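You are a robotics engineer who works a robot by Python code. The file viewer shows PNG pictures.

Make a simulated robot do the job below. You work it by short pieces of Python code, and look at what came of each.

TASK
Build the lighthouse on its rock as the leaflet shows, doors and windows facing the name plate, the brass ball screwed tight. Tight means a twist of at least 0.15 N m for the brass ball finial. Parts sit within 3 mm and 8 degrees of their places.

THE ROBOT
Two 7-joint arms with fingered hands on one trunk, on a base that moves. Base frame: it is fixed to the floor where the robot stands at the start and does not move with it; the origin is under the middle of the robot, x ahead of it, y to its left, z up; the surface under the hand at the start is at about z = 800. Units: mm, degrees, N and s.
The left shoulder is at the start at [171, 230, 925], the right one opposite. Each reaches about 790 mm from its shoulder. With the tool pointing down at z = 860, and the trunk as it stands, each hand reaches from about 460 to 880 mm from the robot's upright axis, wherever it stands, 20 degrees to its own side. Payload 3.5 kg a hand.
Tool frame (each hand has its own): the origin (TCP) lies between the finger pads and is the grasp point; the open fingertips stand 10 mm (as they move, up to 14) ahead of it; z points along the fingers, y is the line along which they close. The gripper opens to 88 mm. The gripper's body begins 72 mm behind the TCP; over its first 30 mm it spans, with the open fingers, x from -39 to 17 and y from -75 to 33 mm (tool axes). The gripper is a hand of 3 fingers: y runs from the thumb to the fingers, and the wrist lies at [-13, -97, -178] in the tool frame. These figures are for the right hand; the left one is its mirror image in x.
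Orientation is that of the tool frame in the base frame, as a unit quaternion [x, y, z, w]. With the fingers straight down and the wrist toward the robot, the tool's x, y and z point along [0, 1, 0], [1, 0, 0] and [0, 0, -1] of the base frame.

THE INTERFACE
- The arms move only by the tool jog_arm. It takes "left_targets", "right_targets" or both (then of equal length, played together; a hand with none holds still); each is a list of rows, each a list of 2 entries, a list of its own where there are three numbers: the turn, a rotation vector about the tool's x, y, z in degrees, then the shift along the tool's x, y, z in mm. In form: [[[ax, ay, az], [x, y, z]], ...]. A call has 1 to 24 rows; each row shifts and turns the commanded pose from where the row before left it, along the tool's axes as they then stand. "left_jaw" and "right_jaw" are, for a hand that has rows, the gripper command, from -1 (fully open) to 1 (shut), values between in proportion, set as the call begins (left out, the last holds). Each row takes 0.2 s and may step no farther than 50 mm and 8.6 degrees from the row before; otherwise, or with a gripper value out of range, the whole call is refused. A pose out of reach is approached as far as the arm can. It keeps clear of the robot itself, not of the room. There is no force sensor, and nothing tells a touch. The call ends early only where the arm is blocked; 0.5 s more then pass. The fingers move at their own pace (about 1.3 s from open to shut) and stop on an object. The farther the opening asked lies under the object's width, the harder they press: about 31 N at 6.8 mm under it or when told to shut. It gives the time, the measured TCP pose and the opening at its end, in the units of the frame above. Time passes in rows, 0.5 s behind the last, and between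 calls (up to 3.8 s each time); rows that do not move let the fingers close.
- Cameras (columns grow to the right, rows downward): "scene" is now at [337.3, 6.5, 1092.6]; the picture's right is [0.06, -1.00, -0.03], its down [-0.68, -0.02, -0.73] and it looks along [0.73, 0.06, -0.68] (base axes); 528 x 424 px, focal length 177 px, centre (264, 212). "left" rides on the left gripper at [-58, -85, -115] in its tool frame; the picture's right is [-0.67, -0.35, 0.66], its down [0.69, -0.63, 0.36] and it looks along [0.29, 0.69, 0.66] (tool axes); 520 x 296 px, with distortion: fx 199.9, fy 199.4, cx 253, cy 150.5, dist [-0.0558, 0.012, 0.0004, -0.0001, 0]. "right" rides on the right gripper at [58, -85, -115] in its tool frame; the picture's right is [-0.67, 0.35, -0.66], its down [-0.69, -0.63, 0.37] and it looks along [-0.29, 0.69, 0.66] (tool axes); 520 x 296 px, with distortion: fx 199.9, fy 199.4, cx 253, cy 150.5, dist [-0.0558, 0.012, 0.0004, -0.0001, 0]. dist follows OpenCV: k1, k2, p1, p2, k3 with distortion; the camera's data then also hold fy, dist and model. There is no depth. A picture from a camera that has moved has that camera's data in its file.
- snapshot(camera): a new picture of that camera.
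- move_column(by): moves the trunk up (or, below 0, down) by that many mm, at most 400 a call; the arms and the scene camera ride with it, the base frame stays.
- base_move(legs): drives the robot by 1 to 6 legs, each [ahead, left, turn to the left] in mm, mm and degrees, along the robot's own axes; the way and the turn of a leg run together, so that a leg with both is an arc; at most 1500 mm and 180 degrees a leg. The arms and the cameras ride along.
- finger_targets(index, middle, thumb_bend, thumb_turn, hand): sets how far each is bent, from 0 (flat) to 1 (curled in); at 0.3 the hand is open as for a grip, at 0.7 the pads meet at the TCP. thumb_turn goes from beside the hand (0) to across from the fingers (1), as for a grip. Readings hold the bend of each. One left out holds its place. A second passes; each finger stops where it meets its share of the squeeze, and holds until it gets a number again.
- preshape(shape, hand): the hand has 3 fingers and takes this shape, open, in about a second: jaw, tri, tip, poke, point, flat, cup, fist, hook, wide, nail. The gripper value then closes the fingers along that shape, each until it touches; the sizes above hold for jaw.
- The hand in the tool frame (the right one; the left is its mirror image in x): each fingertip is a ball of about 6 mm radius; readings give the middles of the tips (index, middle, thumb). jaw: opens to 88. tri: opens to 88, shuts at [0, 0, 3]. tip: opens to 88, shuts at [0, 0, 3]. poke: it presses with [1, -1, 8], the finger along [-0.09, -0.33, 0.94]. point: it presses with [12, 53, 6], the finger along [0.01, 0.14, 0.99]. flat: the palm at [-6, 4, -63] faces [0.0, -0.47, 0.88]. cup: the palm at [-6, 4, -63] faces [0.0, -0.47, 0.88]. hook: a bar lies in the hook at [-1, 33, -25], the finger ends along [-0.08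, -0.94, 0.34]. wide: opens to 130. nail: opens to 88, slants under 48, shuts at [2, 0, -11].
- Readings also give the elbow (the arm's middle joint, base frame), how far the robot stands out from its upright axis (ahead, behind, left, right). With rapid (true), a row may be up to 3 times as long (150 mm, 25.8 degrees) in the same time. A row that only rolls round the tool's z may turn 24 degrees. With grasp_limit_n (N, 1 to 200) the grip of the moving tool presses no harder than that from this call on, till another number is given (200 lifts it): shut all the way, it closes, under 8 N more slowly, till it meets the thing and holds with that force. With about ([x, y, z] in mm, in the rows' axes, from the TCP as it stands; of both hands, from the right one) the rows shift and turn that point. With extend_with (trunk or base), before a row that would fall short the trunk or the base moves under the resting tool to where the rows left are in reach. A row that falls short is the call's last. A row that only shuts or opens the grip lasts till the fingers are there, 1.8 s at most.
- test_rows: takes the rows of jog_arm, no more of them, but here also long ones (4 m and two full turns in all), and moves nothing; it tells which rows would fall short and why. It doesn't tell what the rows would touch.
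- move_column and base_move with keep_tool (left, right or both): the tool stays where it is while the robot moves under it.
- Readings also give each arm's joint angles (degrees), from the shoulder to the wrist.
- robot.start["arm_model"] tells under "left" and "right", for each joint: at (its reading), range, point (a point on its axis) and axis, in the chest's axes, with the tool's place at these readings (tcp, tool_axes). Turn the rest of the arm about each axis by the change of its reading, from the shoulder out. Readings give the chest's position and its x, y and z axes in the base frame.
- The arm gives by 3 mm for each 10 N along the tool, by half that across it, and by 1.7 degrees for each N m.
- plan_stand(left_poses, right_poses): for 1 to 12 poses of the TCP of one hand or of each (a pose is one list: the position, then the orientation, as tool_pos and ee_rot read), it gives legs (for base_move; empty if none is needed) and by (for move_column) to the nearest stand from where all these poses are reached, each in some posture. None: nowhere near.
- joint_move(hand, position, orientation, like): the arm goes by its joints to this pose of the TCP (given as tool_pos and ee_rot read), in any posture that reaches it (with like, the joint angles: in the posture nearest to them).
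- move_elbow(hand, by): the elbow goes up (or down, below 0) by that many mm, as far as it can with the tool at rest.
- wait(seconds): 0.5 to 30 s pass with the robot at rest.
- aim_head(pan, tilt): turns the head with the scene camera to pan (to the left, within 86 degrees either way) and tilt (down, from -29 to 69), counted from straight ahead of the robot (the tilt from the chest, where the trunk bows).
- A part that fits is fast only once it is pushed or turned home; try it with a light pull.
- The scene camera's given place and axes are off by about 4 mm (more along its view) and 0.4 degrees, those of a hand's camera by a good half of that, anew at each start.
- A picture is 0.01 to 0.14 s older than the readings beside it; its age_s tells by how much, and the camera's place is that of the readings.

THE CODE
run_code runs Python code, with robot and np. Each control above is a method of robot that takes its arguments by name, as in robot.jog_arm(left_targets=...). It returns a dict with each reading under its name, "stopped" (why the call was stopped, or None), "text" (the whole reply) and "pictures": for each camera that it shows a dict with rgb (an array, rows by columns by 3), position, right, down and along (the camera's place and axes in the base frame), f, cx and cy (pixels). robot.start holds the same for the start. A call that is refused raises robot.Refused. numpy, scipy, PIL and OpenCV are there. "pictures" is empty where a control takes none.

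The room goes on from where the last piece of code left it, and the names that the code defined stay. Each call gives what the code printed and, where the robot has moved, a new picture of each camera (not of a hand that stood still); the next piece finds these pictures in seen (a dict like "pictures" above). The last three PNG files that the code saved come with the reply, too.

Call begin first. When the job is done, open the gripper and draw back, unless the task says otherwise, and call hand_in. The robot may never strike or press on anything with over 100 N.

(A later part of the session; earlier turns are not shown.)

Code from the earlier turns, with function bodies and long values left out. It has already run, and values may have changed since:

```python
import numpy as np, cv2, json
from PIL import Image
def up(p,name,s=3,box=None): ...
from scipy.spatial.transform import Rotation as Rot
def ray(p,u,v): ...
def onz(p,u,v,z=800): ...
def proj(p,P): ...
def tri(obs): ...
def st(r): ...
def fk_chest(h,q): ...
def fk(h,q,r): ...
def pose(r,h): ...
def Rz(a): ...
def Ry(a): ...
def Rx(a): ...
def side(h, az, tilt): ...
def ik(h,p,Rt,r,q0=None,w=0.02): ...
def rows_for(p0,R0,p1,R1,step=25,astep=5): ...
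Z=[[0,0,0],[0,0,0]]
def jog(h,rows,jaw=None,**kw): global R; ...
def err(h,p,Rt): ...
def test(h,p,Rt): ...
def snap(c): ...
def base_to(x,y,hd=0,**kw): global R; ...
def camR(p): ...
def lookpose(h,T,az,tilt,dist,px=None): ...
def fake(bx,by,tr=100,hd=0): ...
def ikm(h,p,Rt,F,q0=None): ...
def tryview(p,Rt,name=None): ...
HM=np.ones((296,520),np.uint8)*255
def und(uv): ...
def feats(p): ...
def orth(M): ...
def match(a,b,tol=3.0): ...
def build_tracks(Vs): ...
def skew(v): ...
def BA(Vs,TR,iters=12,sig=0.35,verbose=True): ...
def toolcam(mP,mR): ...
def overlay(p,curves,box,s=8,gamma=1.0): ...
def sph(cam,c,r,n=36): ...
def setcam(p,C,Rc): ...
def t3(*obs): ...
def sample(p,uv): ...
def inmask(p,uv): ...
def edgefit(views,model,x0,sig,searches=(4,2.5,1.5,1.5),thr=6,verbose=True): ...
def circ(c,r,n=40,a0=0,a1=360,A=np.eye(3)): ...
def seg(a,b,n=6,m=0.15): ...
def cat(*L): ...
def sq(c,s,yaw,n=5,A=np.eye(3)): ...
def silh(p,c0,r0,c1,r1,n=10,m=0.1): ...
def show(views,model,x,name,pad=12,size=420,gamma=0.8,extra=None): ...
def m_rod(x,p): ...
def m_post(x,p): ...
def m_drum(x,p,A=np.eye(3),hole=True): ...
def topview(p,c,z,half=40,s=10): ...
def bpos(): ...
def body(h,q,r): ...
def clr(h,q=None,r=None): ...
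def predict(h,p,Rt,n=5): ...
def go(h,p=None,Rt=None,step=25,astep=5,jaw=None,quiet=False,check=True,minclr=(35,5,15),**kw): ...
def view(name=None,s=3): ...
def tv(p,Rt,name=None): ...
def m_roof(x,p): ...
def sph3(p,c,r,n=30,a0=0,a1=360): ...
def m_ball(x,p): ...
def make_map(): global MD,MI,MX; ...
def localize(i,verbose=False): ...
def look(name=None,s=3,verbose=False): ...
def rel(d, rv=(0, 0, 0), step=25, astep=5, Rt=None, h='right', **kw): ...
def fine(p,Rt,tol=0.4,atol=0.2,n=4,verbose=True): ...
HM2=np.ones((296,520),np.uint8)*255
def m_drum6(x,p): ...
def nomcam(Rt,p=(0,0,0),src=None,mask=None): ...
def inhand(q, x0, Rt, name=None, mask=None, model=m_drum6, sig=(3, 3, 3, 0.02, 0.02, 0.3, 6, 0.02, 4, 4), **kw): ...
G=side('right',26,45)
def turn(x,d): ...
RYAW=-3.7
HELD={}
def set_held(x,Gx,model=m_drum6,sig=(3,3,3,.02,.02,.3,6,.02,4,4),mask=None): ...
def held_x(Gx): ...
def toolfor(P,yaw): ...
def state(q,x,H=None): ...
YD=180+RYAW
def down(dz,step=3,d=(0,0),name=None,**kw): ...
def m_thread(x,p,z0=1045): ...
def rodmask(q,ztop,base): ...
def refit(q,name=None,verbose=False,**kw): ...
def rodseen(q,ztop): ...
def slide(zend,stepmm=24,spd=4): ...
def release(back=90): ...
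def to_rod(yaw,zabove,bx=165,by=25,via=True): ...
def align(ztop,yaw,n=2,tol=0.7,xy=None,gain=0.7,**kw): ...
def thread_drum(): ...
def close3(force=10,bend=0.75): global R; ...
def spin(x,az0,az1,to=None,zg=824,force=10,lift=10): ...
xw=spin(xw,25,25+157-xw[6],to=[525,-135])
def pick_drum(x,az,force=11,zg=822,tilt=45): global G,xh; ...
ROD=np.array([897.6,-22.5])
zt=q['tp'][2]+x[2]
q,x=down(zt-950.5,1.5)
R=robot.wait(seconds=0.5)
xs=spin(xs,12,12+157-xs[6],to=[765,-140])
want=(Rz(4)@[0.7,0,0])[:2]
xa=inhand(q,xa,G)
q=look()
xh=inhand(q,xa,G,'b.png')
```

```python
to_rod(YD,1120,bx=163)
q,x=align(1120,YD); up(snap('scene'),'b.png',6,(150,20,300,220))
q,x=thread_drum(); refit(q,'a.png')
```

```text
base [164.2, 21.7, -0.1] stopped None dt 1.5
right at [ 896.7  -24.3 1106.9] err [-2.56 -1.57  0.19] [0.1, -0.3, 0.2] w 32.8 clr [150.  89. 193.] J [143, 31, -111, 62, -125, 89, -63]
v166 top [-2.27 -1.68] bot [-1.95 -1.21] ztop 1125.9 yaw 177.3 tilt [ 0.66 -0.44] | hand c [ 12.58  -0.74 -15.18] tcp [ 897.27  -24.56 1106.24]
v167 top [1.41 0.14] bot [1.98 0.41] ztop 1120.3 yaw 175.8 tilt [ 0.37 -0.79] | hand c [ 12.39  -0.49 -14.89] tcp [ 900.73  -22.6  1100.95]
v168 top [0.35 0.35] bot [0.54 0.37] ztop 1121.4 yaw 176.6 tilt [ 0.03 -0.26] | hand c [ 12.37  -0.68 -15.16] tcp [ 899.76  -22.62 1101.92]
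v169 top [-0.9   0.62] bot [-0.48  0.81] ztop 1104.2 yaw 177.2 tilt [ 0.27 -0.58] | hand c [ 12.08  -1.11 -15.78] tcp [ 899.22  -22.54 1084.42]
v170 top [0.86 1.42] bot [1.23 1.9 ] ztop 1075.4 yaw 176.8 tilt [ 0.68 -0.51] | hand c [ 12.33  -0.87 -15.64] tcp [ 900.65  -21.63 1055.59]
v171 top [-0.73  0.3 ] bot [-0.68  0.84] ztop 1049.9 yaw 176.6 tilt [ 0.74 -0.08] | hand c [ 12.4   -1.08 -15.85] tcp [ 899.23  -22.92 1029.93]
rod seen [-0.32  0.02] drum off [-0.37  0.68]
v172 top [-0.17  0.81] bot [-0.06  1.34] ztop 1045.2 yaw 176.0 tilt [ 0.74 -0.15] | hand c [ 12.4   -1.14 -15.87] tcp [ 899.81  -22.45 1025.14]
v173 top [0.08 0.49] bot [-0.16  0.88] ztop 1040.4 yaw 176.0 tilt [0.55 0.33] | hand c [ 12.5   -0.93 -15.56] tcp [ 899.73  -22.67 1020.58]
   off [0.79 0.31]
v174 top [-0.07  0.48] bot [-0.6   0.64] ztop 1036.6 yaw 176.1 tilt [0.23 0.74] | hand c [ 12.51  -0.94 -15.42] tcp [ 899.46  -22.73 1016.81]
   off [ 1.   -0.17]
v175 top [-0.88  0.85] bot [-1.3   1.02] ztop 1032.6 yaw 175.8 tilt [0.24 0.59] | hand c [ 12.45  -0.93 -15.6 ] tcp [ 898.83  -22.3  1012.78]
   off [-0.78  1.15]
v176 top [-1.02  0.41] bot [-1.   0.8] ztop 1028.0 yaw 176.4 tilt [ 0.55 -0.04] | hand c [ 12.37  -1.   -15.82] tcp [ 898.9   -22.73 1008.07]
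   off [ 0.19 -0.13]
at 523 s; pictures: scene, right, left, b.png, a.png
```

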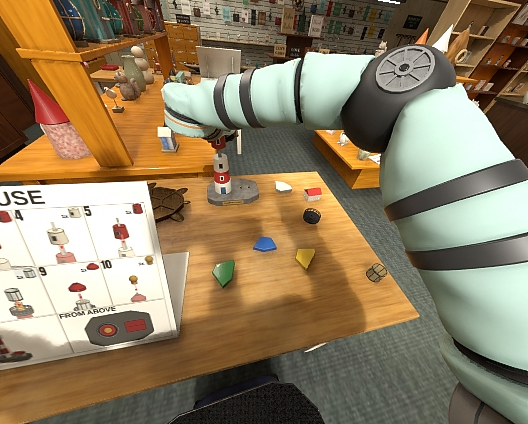

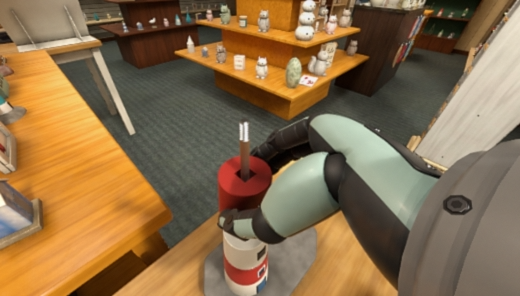

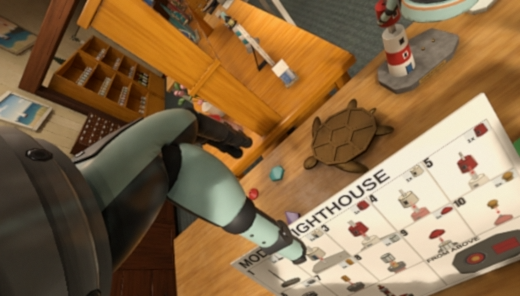

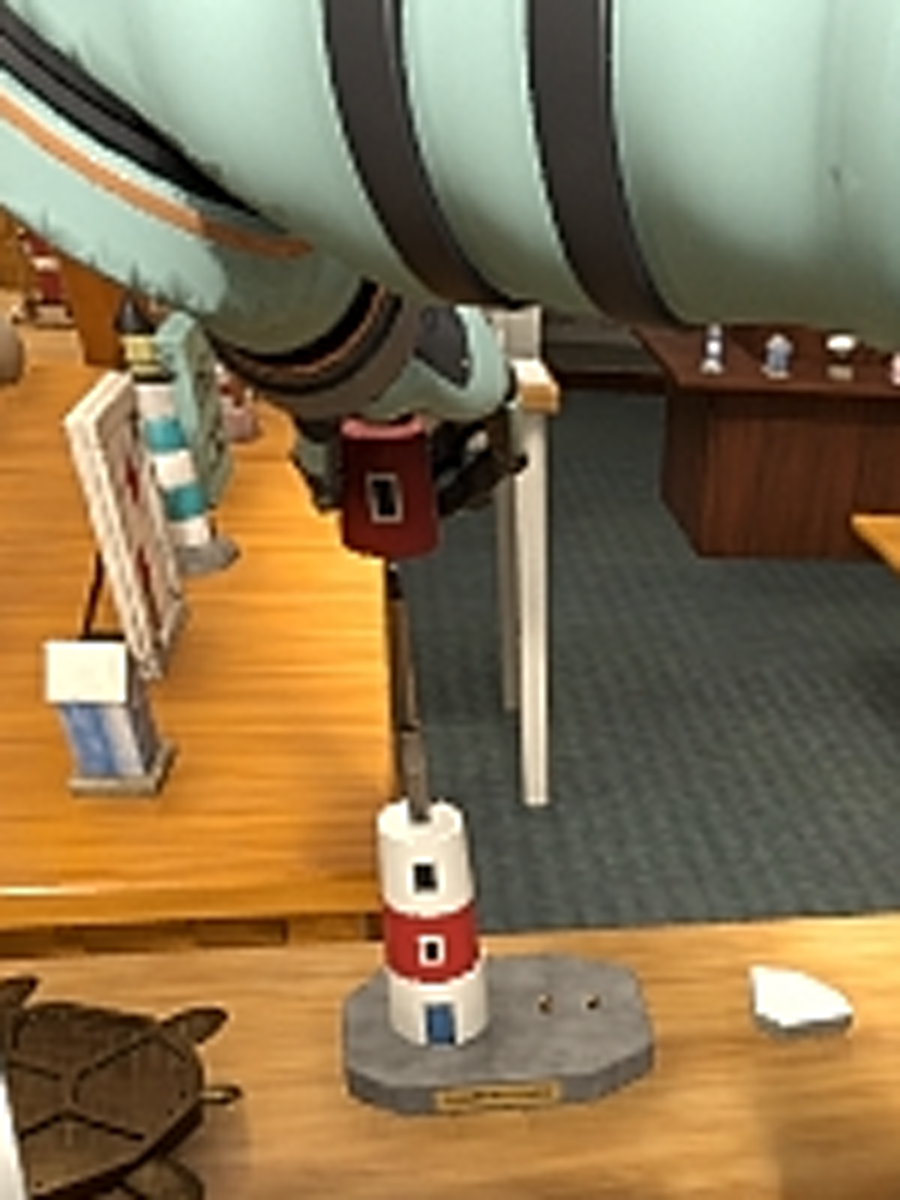

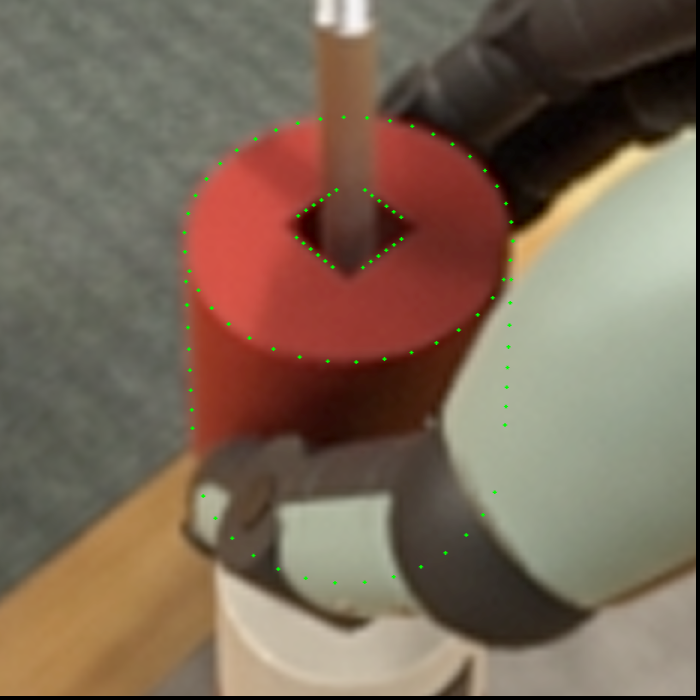

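```python
q,x=down(14,3)
q,x=slide(999)
zt=q['tp'][2]+x[2]
assert zt<1002
q,x=down(zt-992.5,1.5)
release()
q=look('a.png')
xx=edgefit([q],lambda x,p:m_drum(x,p,hole=False),np.r_[ROD,993,xs[3:6],YD,41.4],[1,1,3,.02,.02,.1,.1,.02]); show([q],m_drum,xx,'b.png',size=700)
```

```text
v177 top [-0.77  1.04] bot [-0.85  1.44] ztop 1015.7 yaw 175.9 tilt [0.55 0.12] | hand c [ 12.38  -0.9  -15.92] tcp [899.17 -21.97 995.66]
v178 top [-0.93  0.84] bot [-1.68  1.18] ztop 998.4 yaw 177.6 tilt [0.48 1.05] | hand c [ 12.71  -0.66 -15.66] tcp [898.55 -22.11 978.34]
v179 top [0.22 0.13] bot [-0.9   0.51] ztop 993.0 yaw 177.9 tilt [0.52 1.55] | hand c [ 12.99  -0.33 -15.33] tcp [899.2  -22.65 972.93]
w 82.8 [[5.2, 48.9, 1.8], [-10.2, 50.2, 3.2], [0.7, -50.1, 1.6]]
fit [898.61 -22.41 991.84  18.1   20.61  10.48 176.3   41.4 ] n [68] medabs [0.13]
at 534 s; pictures: scene, right, a.png, b.png
```

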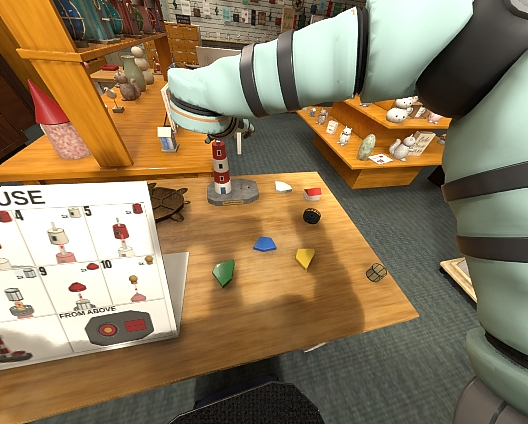

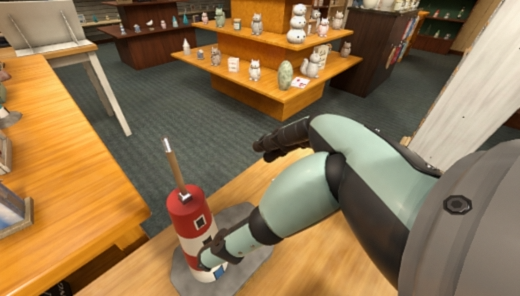

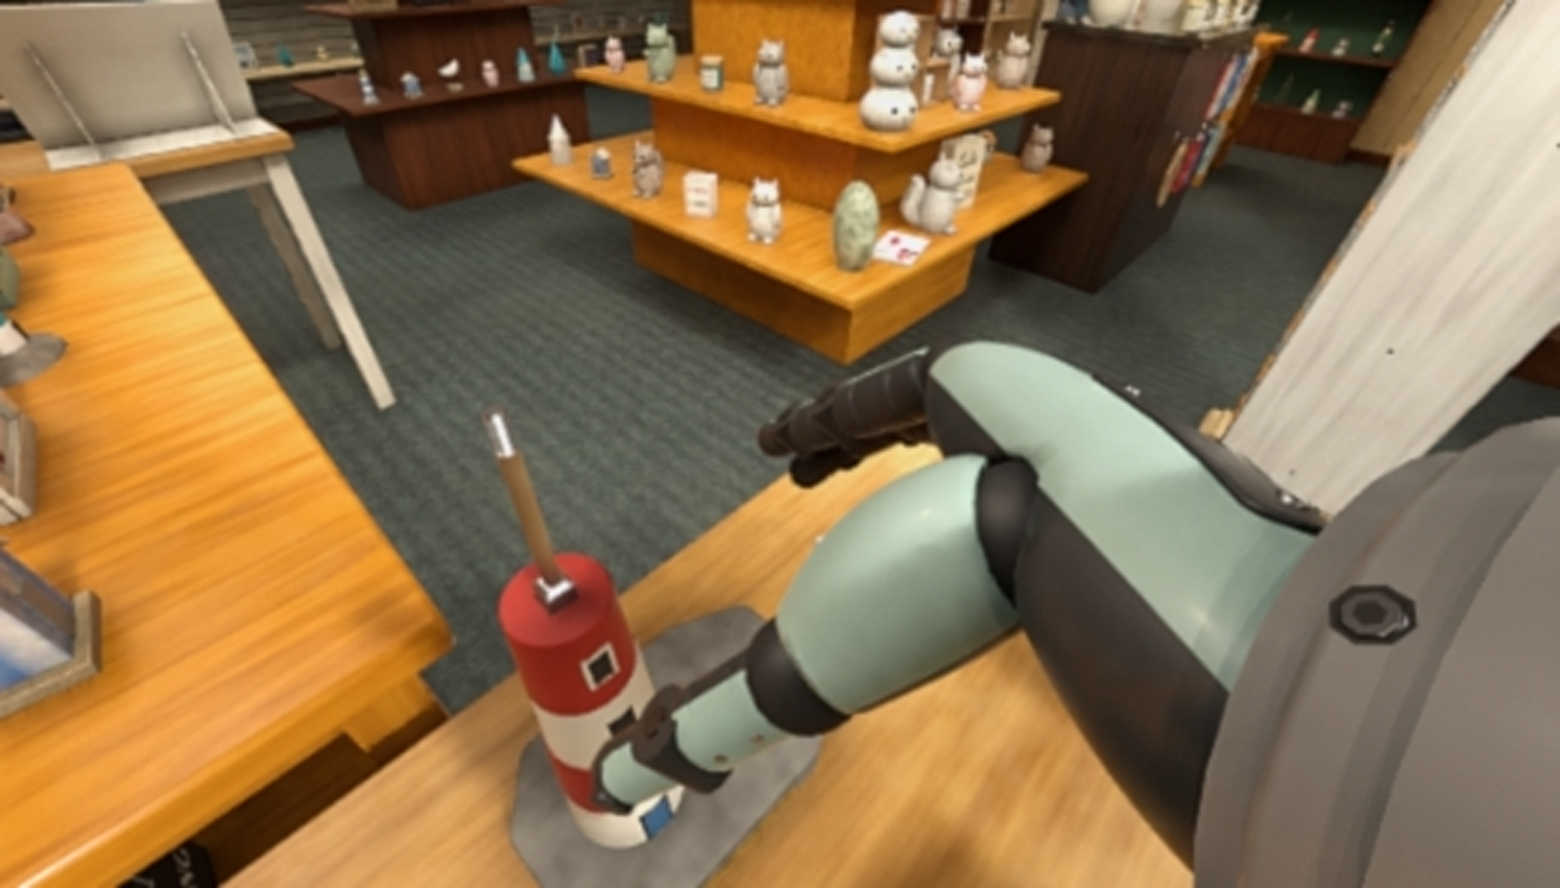

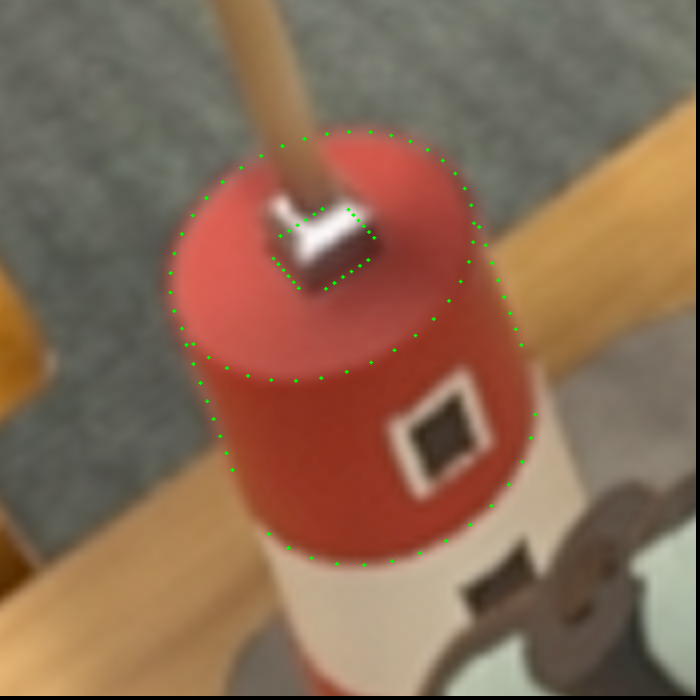

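```python
go('right',[770,-150,1020],side('right',20,60),quiet=True)
base_to(90,-150); R=robot.wait(seconds=0.5)
gs=[]
go('right',[690,-300,865],side('right',10,50)); gs.append(look('a.png'))
go('right',[715,-290,865],side('right',0,90)); gs.append(look('b.png'))
go('right',[715,-320,865],side('right',70,90)); gs.append(look())
ims=[overlay(q,[],tuple(np.r_[proj(q,[730.4,-297,812])[0]-40,proj(q,[730.4,-297,812])[0]+40].round()),7,0.5) for q in gs]
Image.fromarray(np.hstack([i[:553,:553] for i in ims])).save('c.png')
```

```text
base [89.5, -149.1, 0.2] stopped None dt 2.1
right at [ 689.7 -298.6  864.8] err [-0.3  1.4 -0.2] [-0.3, -0.1, 0.2] w 82.8 clr [274. 295.  94.] J [132, 43, -123, 112, -146, 98, -17]
right at [ 714.2 -291.3  865.1] err [-0.8 -1.3  0.1] [0.1, 0.3, -0.3] w 82.8 clr [248. 185. 122.] J [128, 30, -122, 66, -108, 112, -77]
right at [ 715.8 -320.1  864.9] err [ 0.8 -0.1 -0.1] [-0.1, -0.5, 0.2] w 82.8 clr [307. 299. 122.] J [131, 56, -121, 102, -127, 67, -98]
at 546 s; pictures: scene, right, left, a.png, b.png, c.png
```

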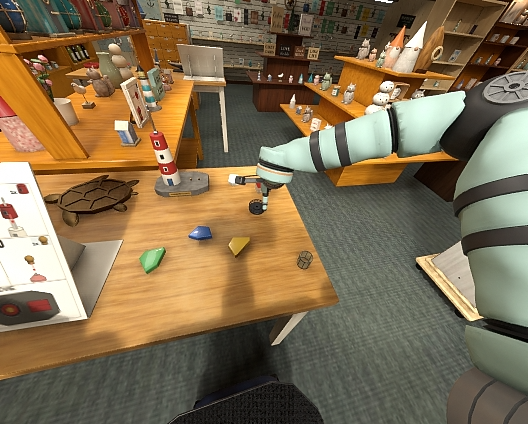

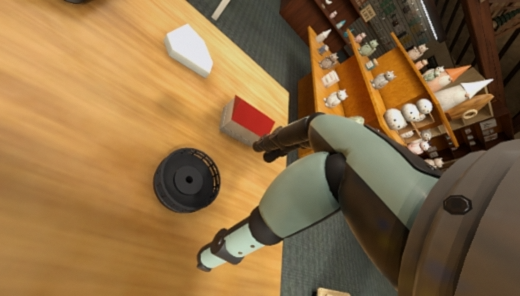

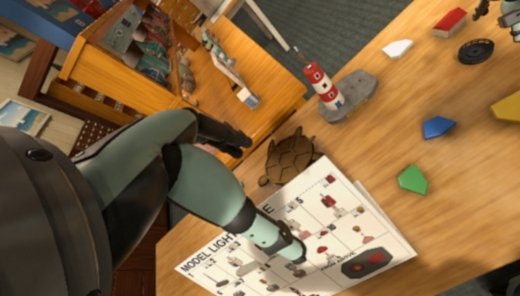

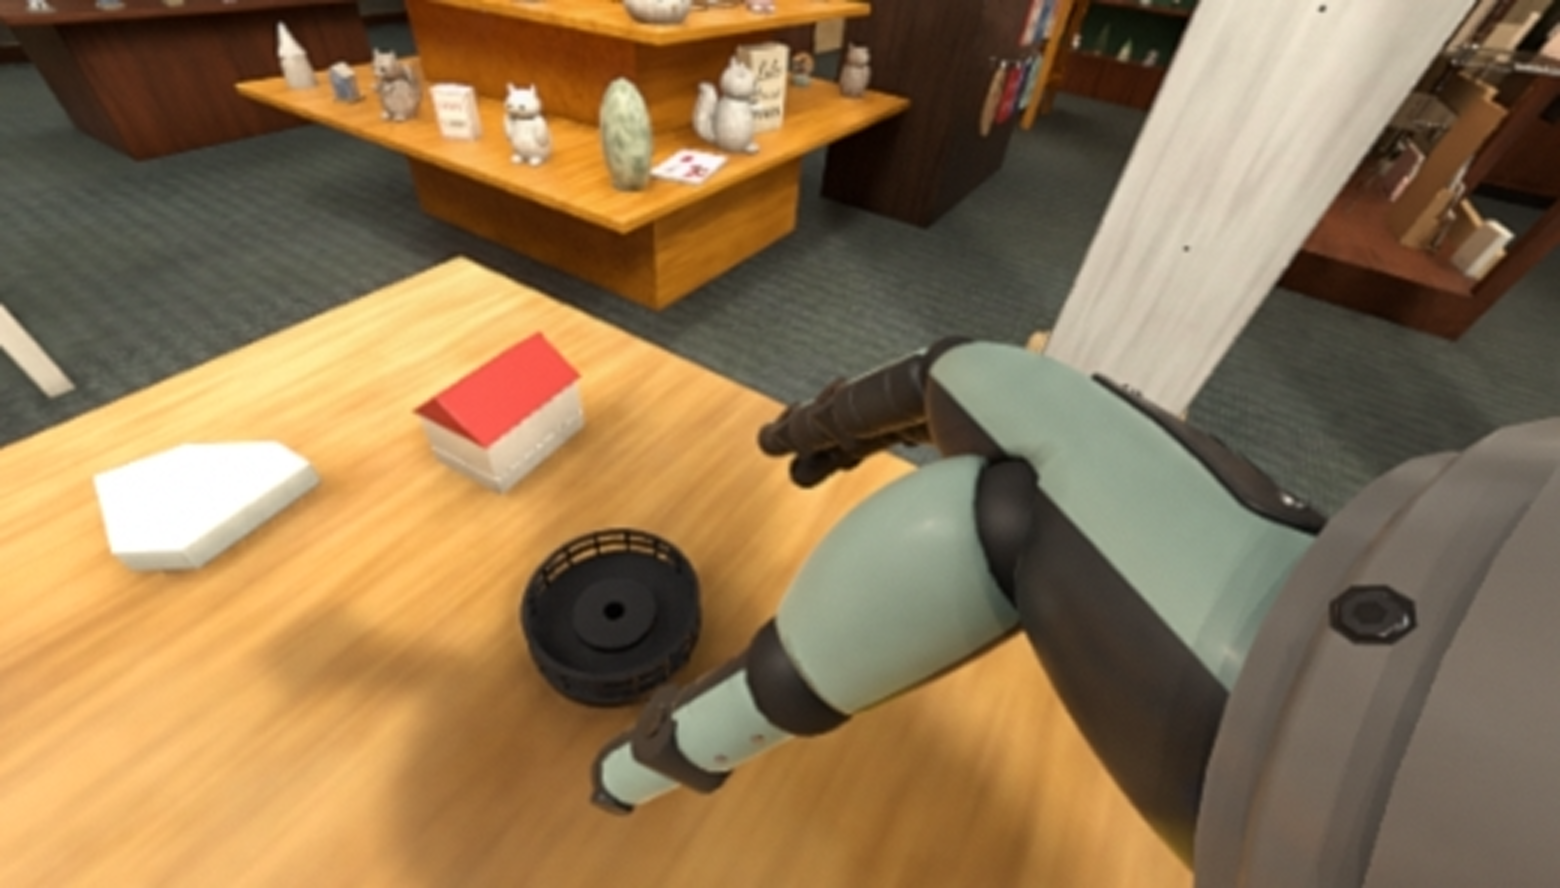

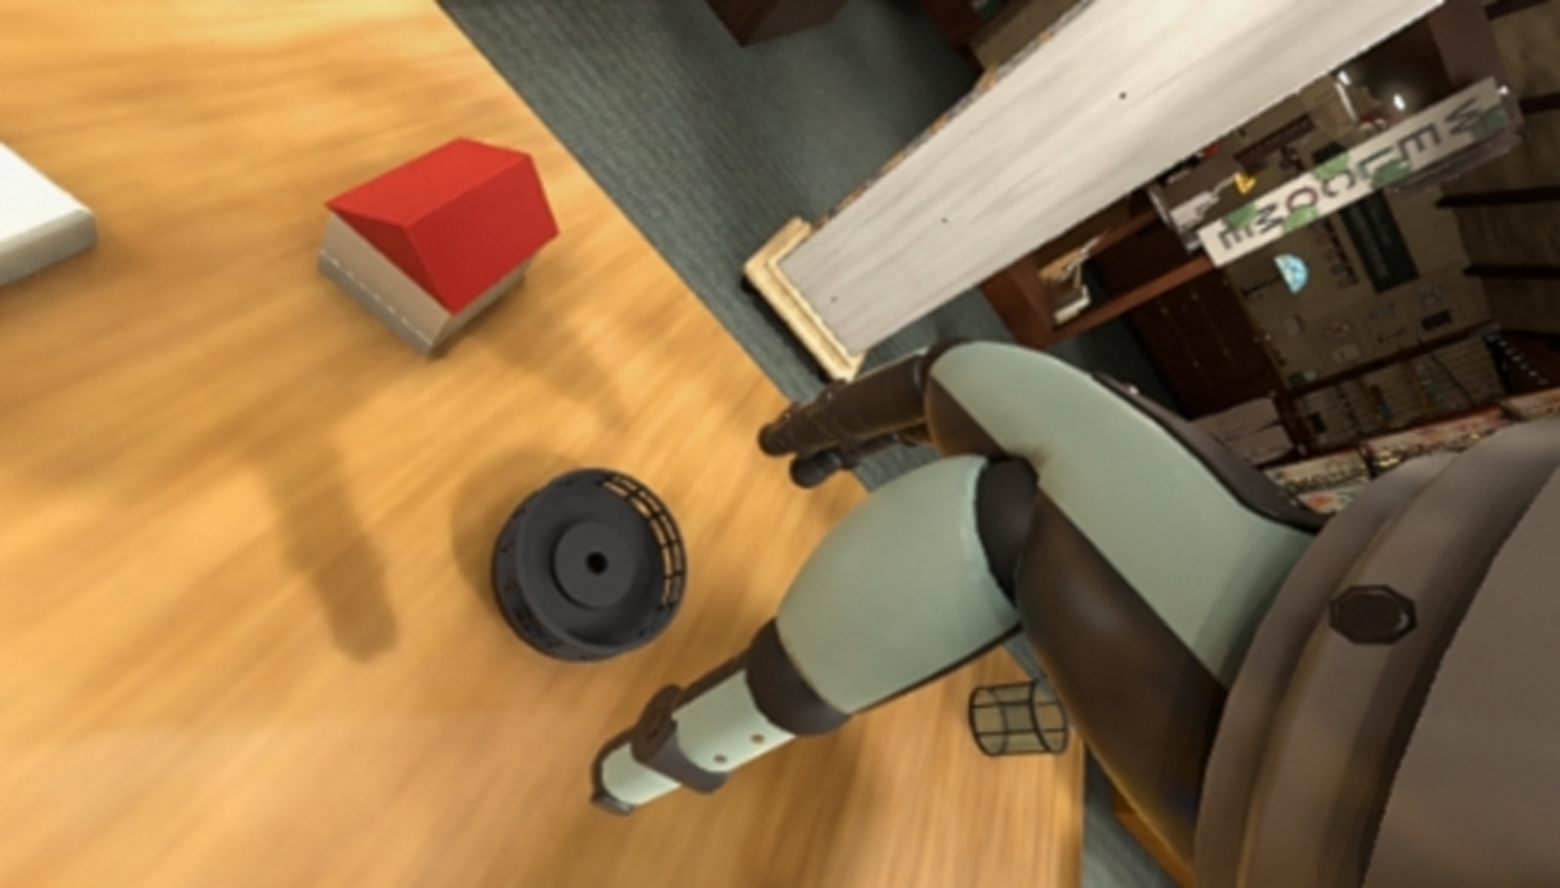

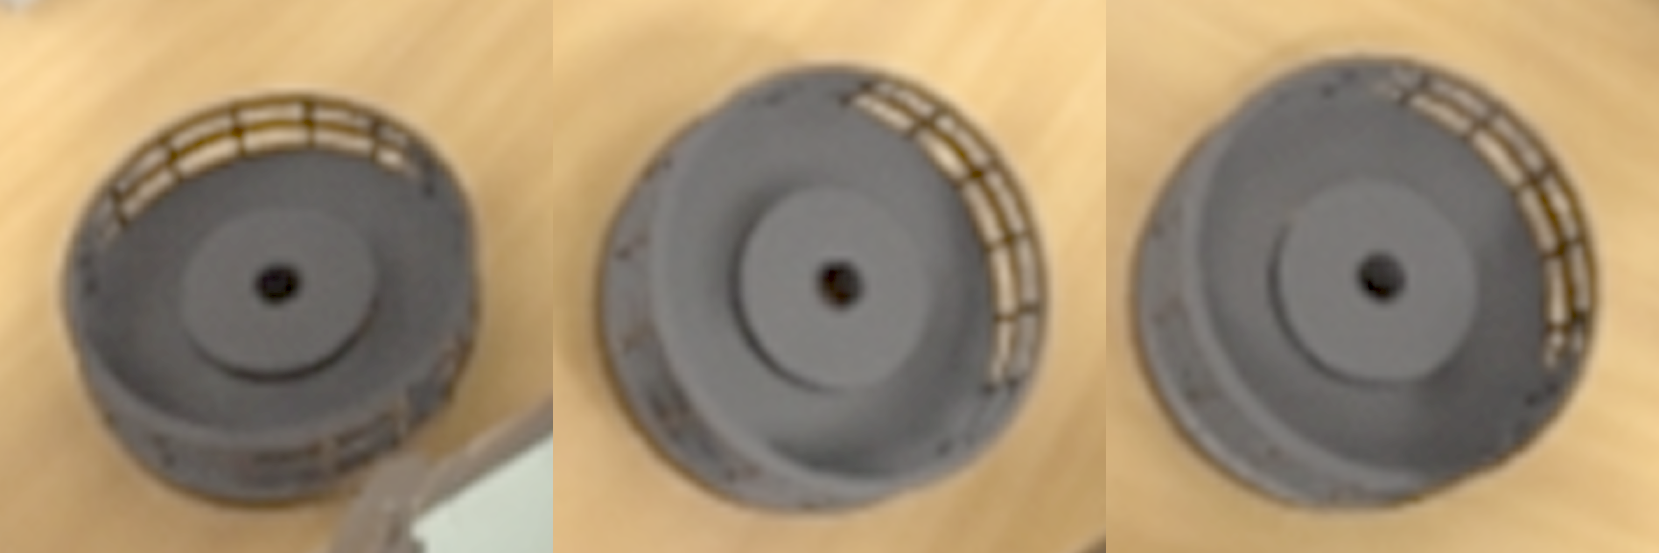

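```python
def tiltA(x): return Rot.from_rotvec([x[8],x[9],0],degrees=True).as_matrix()
def m_gal(x,p):
    A=tiltA(x); top=np.array(x[:3]); v=A.T@(p['position']-top); a=np.degrees(np.arctan2(v[1],v[0]))
    return cat(circ(top,x[5],14,A=A),circ(top+A[:,2]*x[4],x[3],30,a+85,a+275,A=A),circ(top-A[:,2]*x[7],x[3]-0.2,16,a-70,a+70,A=A),circ(top,x[10],10,a-60,a+60,A=A))
xg=edgefit(gs,m_gal,[730.4,-297.1,812,28,9,3.2,0,12,0,0,14],[3,3,3,3,4,1,.1,3,.01,.01,2],(4,3,2,1.5),thr=3)
show(gs,m_gal,xg,'a.png',size=550,pad=4,gamma=0.5)
```

```text
fit [ 730.38 -296.04  813.36   27.64    7.8     3.24   -0.     11.16   -0.      0.     13.13] n [63, 70, 70] medabs [0.13, 0.27, 0.5]
at 546 s; pictures: a.png
```

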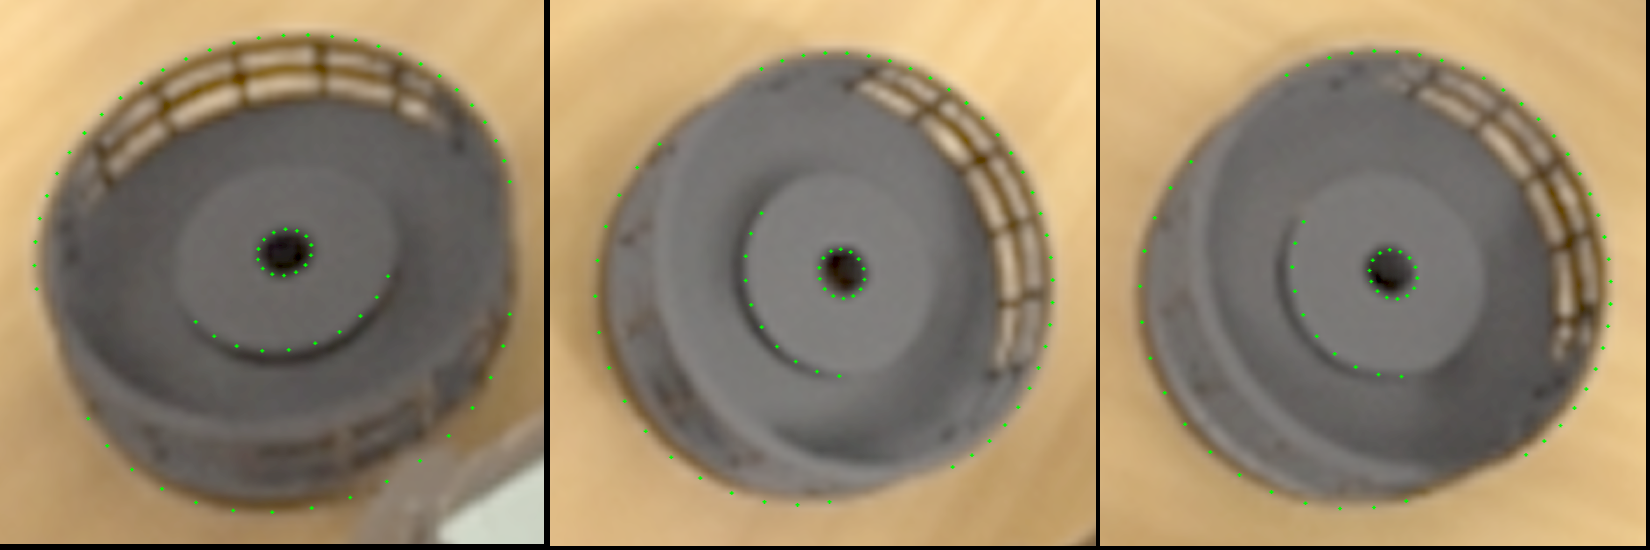

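```python
def jawfor(w): return float(np.clip(1-w/44.,-1,1))
GS=(3,3,3,.02,.02,.05,.01,.02,4,4,.02)
xg[2]=812.8; xg[3]=27.5; xg[4]=8.2; xg[7]=11
az=10; G=side('right',az,45); P=np.r_[xg[:2],817]-Rz(az)@[0.7,0,0]
go('right',[715,-300,890],side('right',20,70),quiet=True)
go('right',P+[0,0,45],G); print(test('right',P,G))
jog('right',[Z,Z],jaw=jawfor(74),grasp_limit_n=200)
q=look(); rel(P+[0,0,45]-q['tp'],Rot.from_matrix(G@q['tR'].T).as_rotvec(degrees=True),Rt=q['tR']); q=look()
rel(P+[0,0,4]-q['tp'],Rt=G,step=8)
q=look(); x0=xg.copy(); x0[:3]-=q['tp']
xa=inhand(q,x0,q['tR'],'a.png',mask=HM,model=m_gal,sig=(3,3,.5,.02,.02,.05,.01,.02,.1,.1,.02),thr=3); print(q['tp'],R['right_fingertips'])
```

```text
right at [ 729.3 -298.   864. ] err [-0.39 -1.84  2.  ] [0.1, 0.1, -0.0] w 82.8 clr [274. 273.  88.] J [127, 43, -120, 105, -152, 98, -18]
every row is in reach
right fingertips at the last pose, as now bent (base frame): [[743.0, -342.0, 819.0], [733.0, -345.0, 807.0], [722.0, -246.0, 816.0]]
fit [ 0.06  1.29 -8.29 27.5   8.2   3.29 -0.   11.    0.02  0.01 13.13] n [36] medabs [0.12]
[ 730.82 -297.5   820.88] [[5.4, 39.9, 4.6], [-10.2, 43.5, 4.0], [-0.2, -43.7, 2.8]]
at 553 s; pictures: scene, right, a.png
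```

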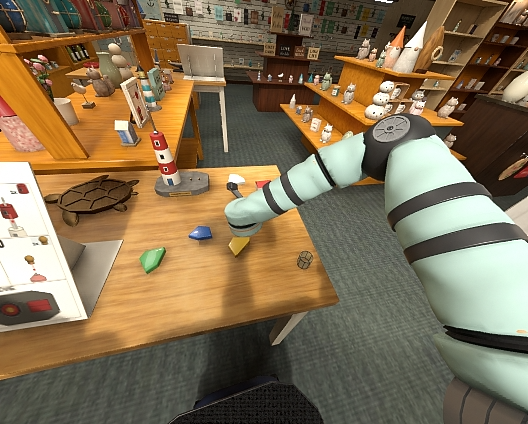

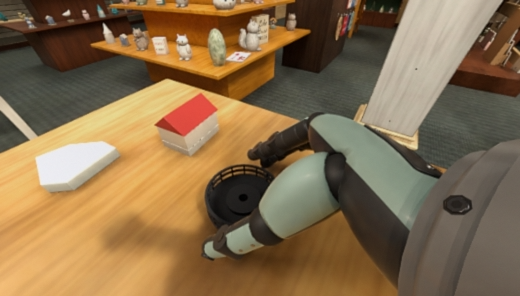

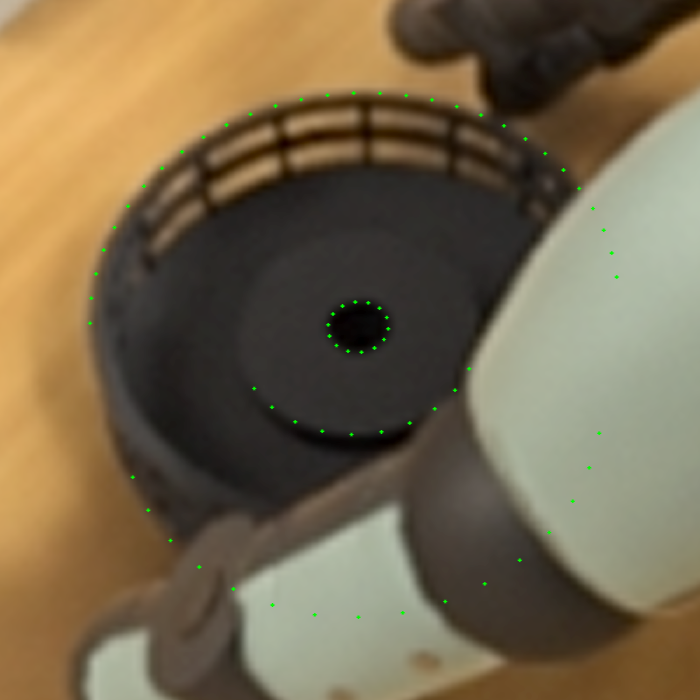

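```python
want=np.r_[(Rz(az)@[0.7,0,0])[:2],-4.2]; rel(xa[:3]-want,Rt=G,step=2); xa[:3]=want
jog('right',[Z,Z],jaw=jawfor(60)); print(R['right_gripper_width'],R['right_fingertips'])
q=look(); xa=inhand(q,xa,G,model=m_gal,sig=(3,3,.5,.02,.02,.05,.01,.02,.1,.1,.02),thr=3)
close3(10)
q=look(); xa=inhand(q,xa,G,model=m_gal,sig=GS,thr=3)
rel([0,0,40],Rt=G,step=8)
q=look('b.png'); xh=inhand(q,xa,G,'a.png',model=m_gal,sig=GS,thr=3); print(R['right_fingertips'])
```

```text
61.8 [[5.3, 36.2, 3.5], [-8.6, 37.0, 3.2], [0.6, -35.7, 3.4]]
fit [ 0.92 -0.05 -3.72 27.5   8.2   3.32 -0.   11.    0.03  0.03 13.14] n [43] medabs [0.13]
w 49.6 [[6.4, 28.9, 3.1], [-10.3, 30.1, 2.2], [0.1, -33.1, 4.1]]
fit [-0.65  2.35 -2.67 27.5   8.2   3.34 -0.   11.    1.12 -0.32 13.14] n [43] medabs [0.13]
fit [-0.82  2.48 -2.73 27.5   8.19  3.39 -0.   11.    1.55 -1.68 13.14] n [42] medabs [0.12]
[[6.4, 28.9, 3.1], [-10.3, 30.1, 2.2], [0.1, -33.1, 4.1]]
at 558 s; pictures: scene, right, b.png, a.png
```

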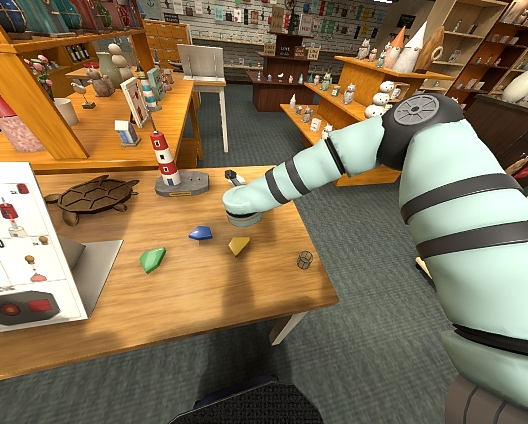

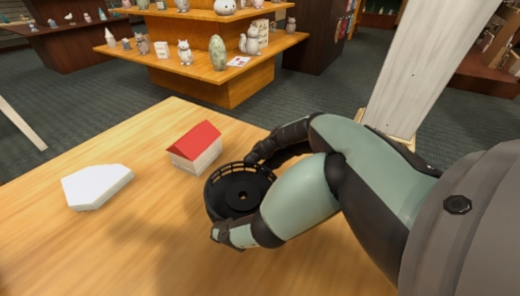

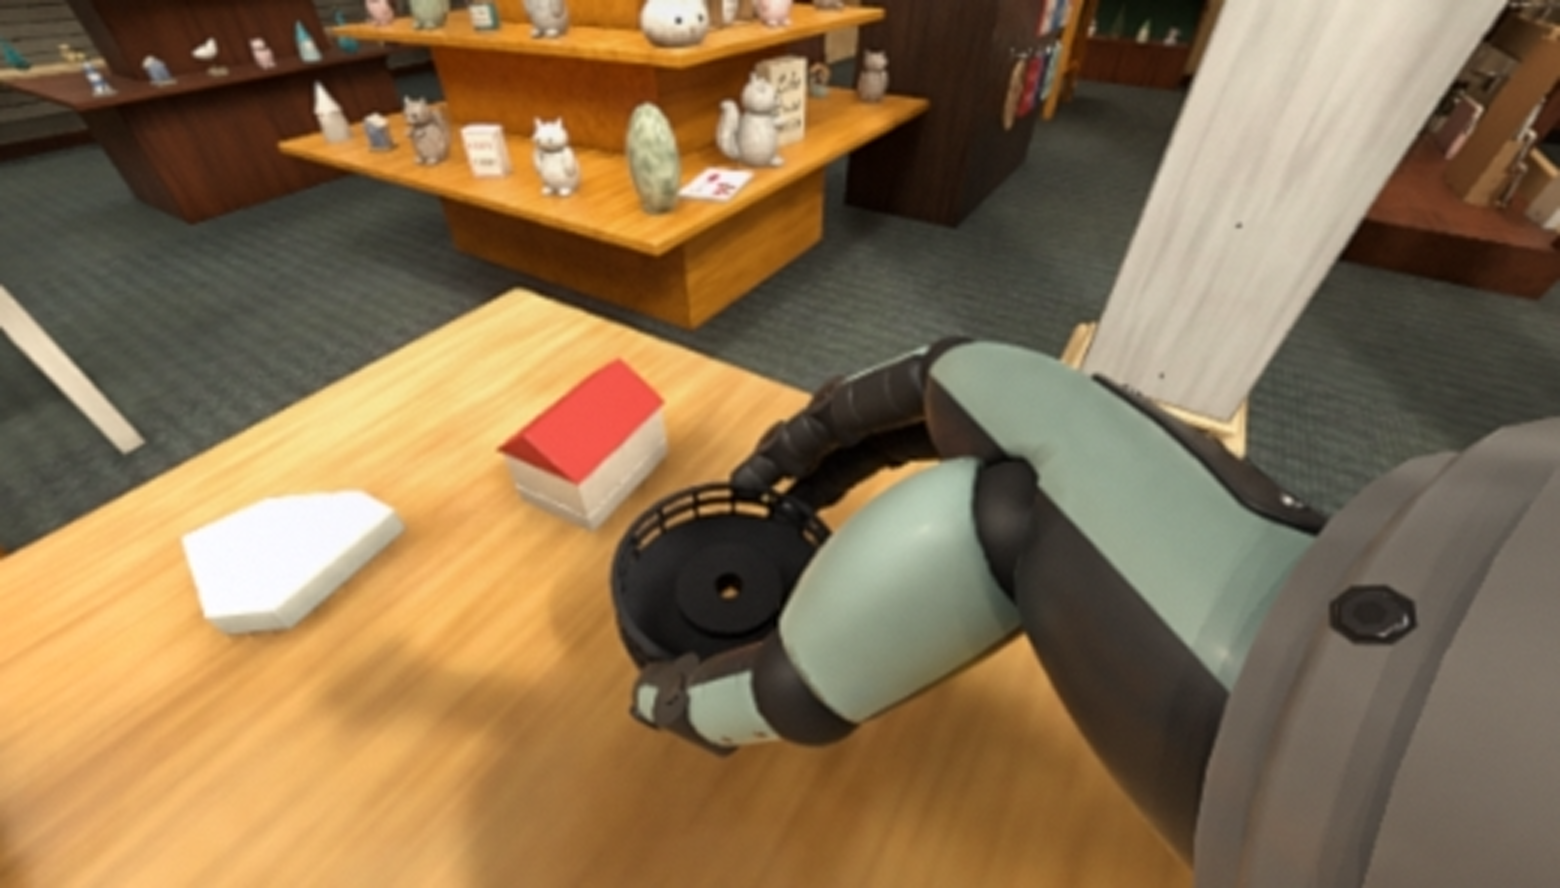

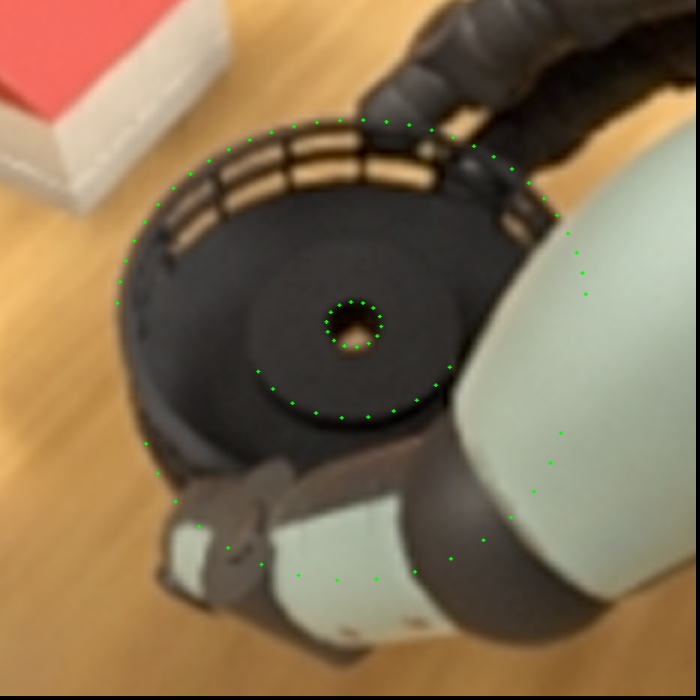

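```python
ims=[np.asarray(snap('right')['rgb']).astype(float) for _ in range(4)]
im=np.mean(ims,0).astype(np.uint8)
c=nomcam(G,src=q); A=tiltA(xh)
cur=[(proj(c,circ(xh[:3],3.3,40,A=A)[0]),(0,255,0)),(proj(c,circ(xh[:3]-4.5*A[:,2],3.3,40,A=A)[0]),(0,255,255)),(proj(c,circ(xh[:3]-12.3*A[:,2],7.5,60,A=A)[0]),(255,0,255))]
Image.fromarray(np.hstack([overlay(im,[],(231,184,255,208),30,0.6),overlay(im,cur,(231,184,255,208),30,0.6)])).save('a.png')
```

```text
at 558 s; pictures: a.png
```

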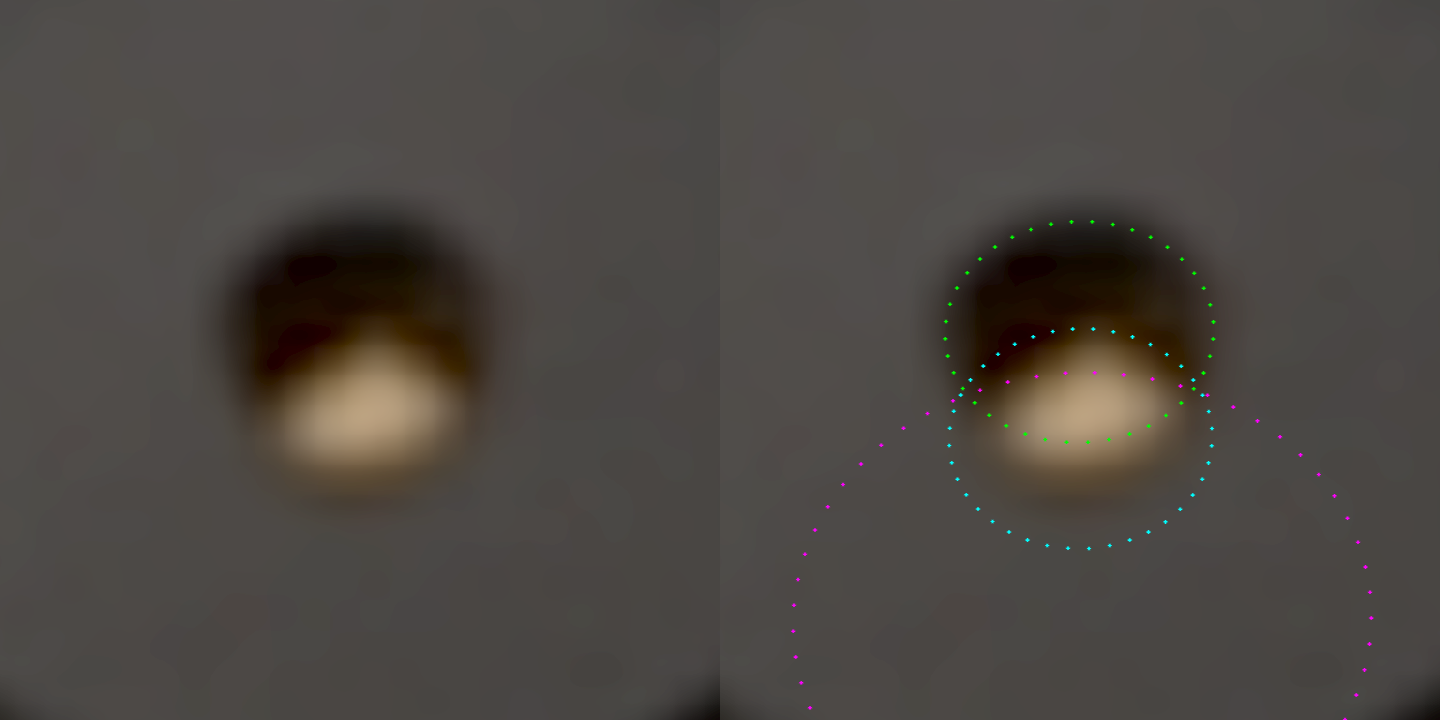

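```python
cc=dict(c); cc['rgb']=im
top=xh[:3]+[0,0,0]
# hole centre from the picture
print('cam az',np.degrees(np.arctan2(*(top-c['position'])[[1,0]])))
pk=(231+380/30-0.5,184+330/30-0.5); ctr=(231+356/30-0.5,184+350/30-0.5)
Pc=onz(c,*ctr,top[2]); Pp=onz(c,*pk,top[2]-12.3); d=Pp-(Pc-A[:,2]*12.3); print(Pc,d,np.degrees(np.arctan2(d[1],d[0])))
import matplotlib; matplotlib.use('Agg'); import matplotlib.pyplot as plt
fig,ax=plt.subplots(2,1,figsize=(14,7))
angs=np.arange(-180,180,0.25)
def ringprof(p,ctr,A,h,r=26.8):
    P=ctr+(np.c_[r*np.cos(np.radians(angs)),r*np.sin(np.radians(angs)),np.full(len(angs),h)])@A.T
    return sample(p,proj(p,P)).mean(1)
ax[0].plot(angs,ringprof(cc,top,A,-1)); ax[0].plot(angs,ringprof(cc,top,A,5))
for g in gs: ax[1].plot(angs,ringprof(g,np.r_[xg[:3]],np.eye(3),-1))
for a in ax: a.set_xlim(-150,40); a.set_xticks(range(-150,40,10)); a.grid()
fig.savefig('a.png')
```

```text
cam az -53.8263016539672
[-1.05  3.02 -2.73] [ 4.59 -8.24 -0.01] -60.900846823919956
Traceback (most recent call last):
  File "code80", line 8, in <module>
    import matplotlib; matplotlib.use('Agg'); import matplotlib.pyplot as plt
    ^^^^^^^^^^^^^^^^^
ModuleNotFoundError: No module named 'matplotlib'
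at 558 s; pictures: none, as the robot has not moved
```

```python
def unwrap(p,ctr,A,r=26.8):
    a=np.radians(np.arange(-150,50,0.125)); h=np.arange(12,-10,-0.125)
    aa,hh=np.meshgrid(a,h); P=ctr+np.c_[r*np.cos(aa.ravel()),r*np.sin(aa.ravel()),hh.ravel()]@A.T
    uv=proj(p,P).reshape(aa.shape+(2,)).astype(np.float32); o=cv2.remap(np.asarray(p['rgb']),uv[...,0],uv[...,1],cv2.INTER_CUBIC)
    for k in range(-150,50,10): o[:12,(k+150)*8]=(0,255,0); cv2.putText(o,str(k),((k+150)*8+2,14),0,0.45,(0,255,255),1)
    return o
Image.fromarray(np.vstack([unwrap(cc,top,A)]+[unwrap(g,xg[:3],np.eye(3)) for g in gs])).save('a.png')
```

```text
at 558 s; pictures: a.png
```

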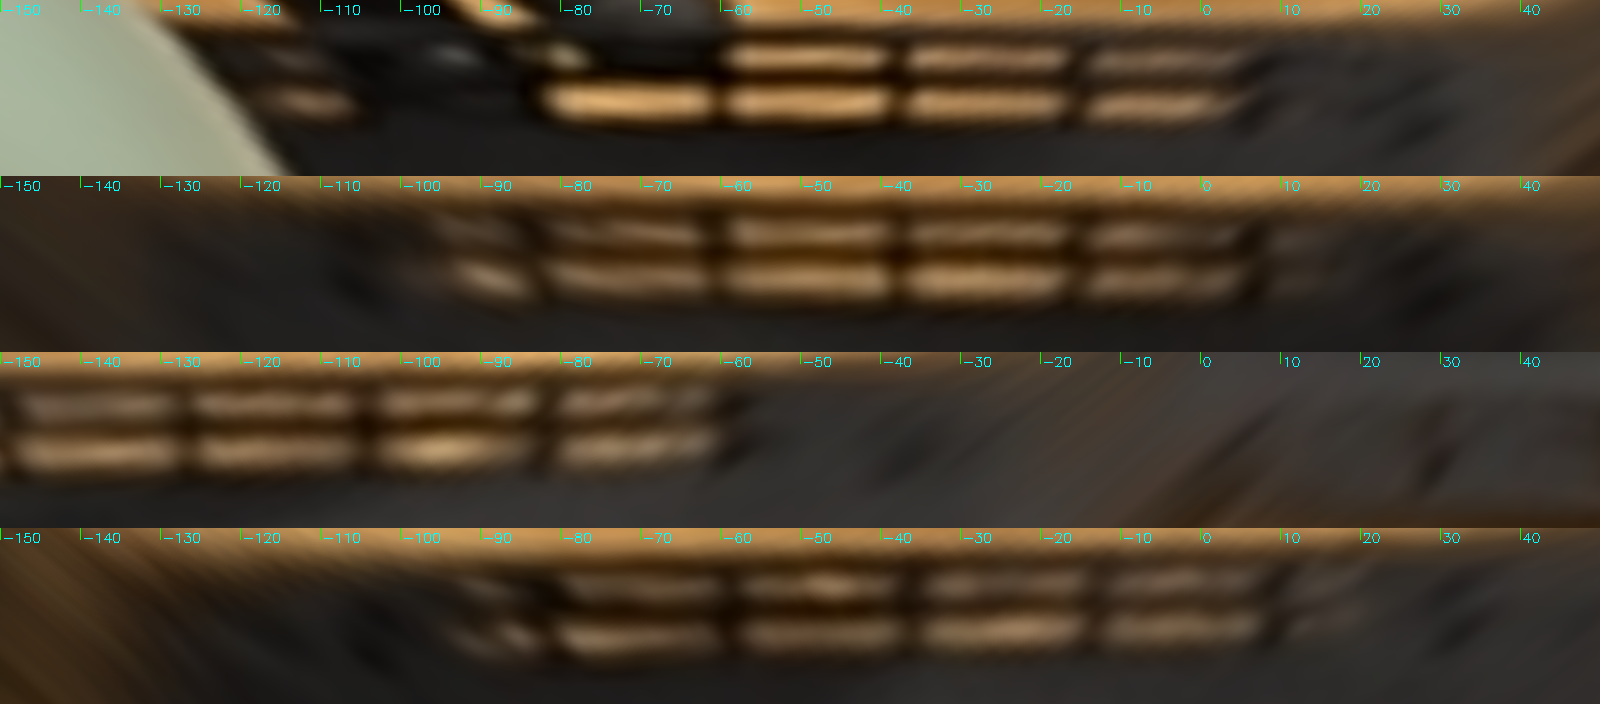

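```python
def m_gal(x,p):
    A=tiltA(x); top=np.array(x[:3]); v=A.T@(p['position']-top); a=np.degrees(np.arctan2(v[1],v[0]))
    return cat(circ(top,x[5],14,a+75,a+285,A=A),circ(top+A[:,2]*x[4],x[3],30,a+185,a+275,A=A),circ(top+A[:,2]*x[4],x[3],6,a+110,a+135,A=A),circ(top-A[:,2]*x[7],x[3]-0.2,6,a-75,a-50,A=A),circ(top,x[10],14,a-60,a+60,A=A))
xh[6]=-15.3
q=look(); xh=inhand(q,xh,G,'a.png',model=m_gal,sig=GS,thr=3)
set_held(xh,G,m_gal,(1.5,1.5,1.0,.02,.02,.05,.01,.02,2,2,.02))
YG=RYAW
p,Rt=toolfor(np.r_[ROD,1095],YG); print(p)
go('right',bpos()+[620,-130,1000],Rt,quiet=True)
q=look(); x=refit(q,verbose=True,thr=3)
go('right',bpos()+[620,-130,1120],Rt,quiet=True)
base_to(120,25); base_to(163,25); R=robot.wait(seconds=0.5)
q=look(); x=refit(q,'b.png',verbose=True,thr=3); print(HELD['c'])
```

```text
fit [ -0.56   2.23  -3.12  27.5    8.19   3.4  -15.3   11.     0.99  -1.72  13.14] n [55] medabs [0.11]
[ 898.68  -24.5  1098.14]
fit [ -1.3    2.15  -2.74  27.5    8.19   3.4  356.18  11.    -0.33   0.45  13.14] n [55] medabs [0.13]
base [119.9, 22.5, 0.1] stopped None dt 1.9
base [164.6, 27.7, -0.5] stopped None dt 1.5
fit [ -1.53   2.1   -3.27  27.5    8.19   3.39 355.87  11.    -0.41   0.47  13.14] n [53] medabs [0.13]
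[-2.69 -2.56  1.89]
at 565 s; pictures: scene, right, left, a.png, b.png
```

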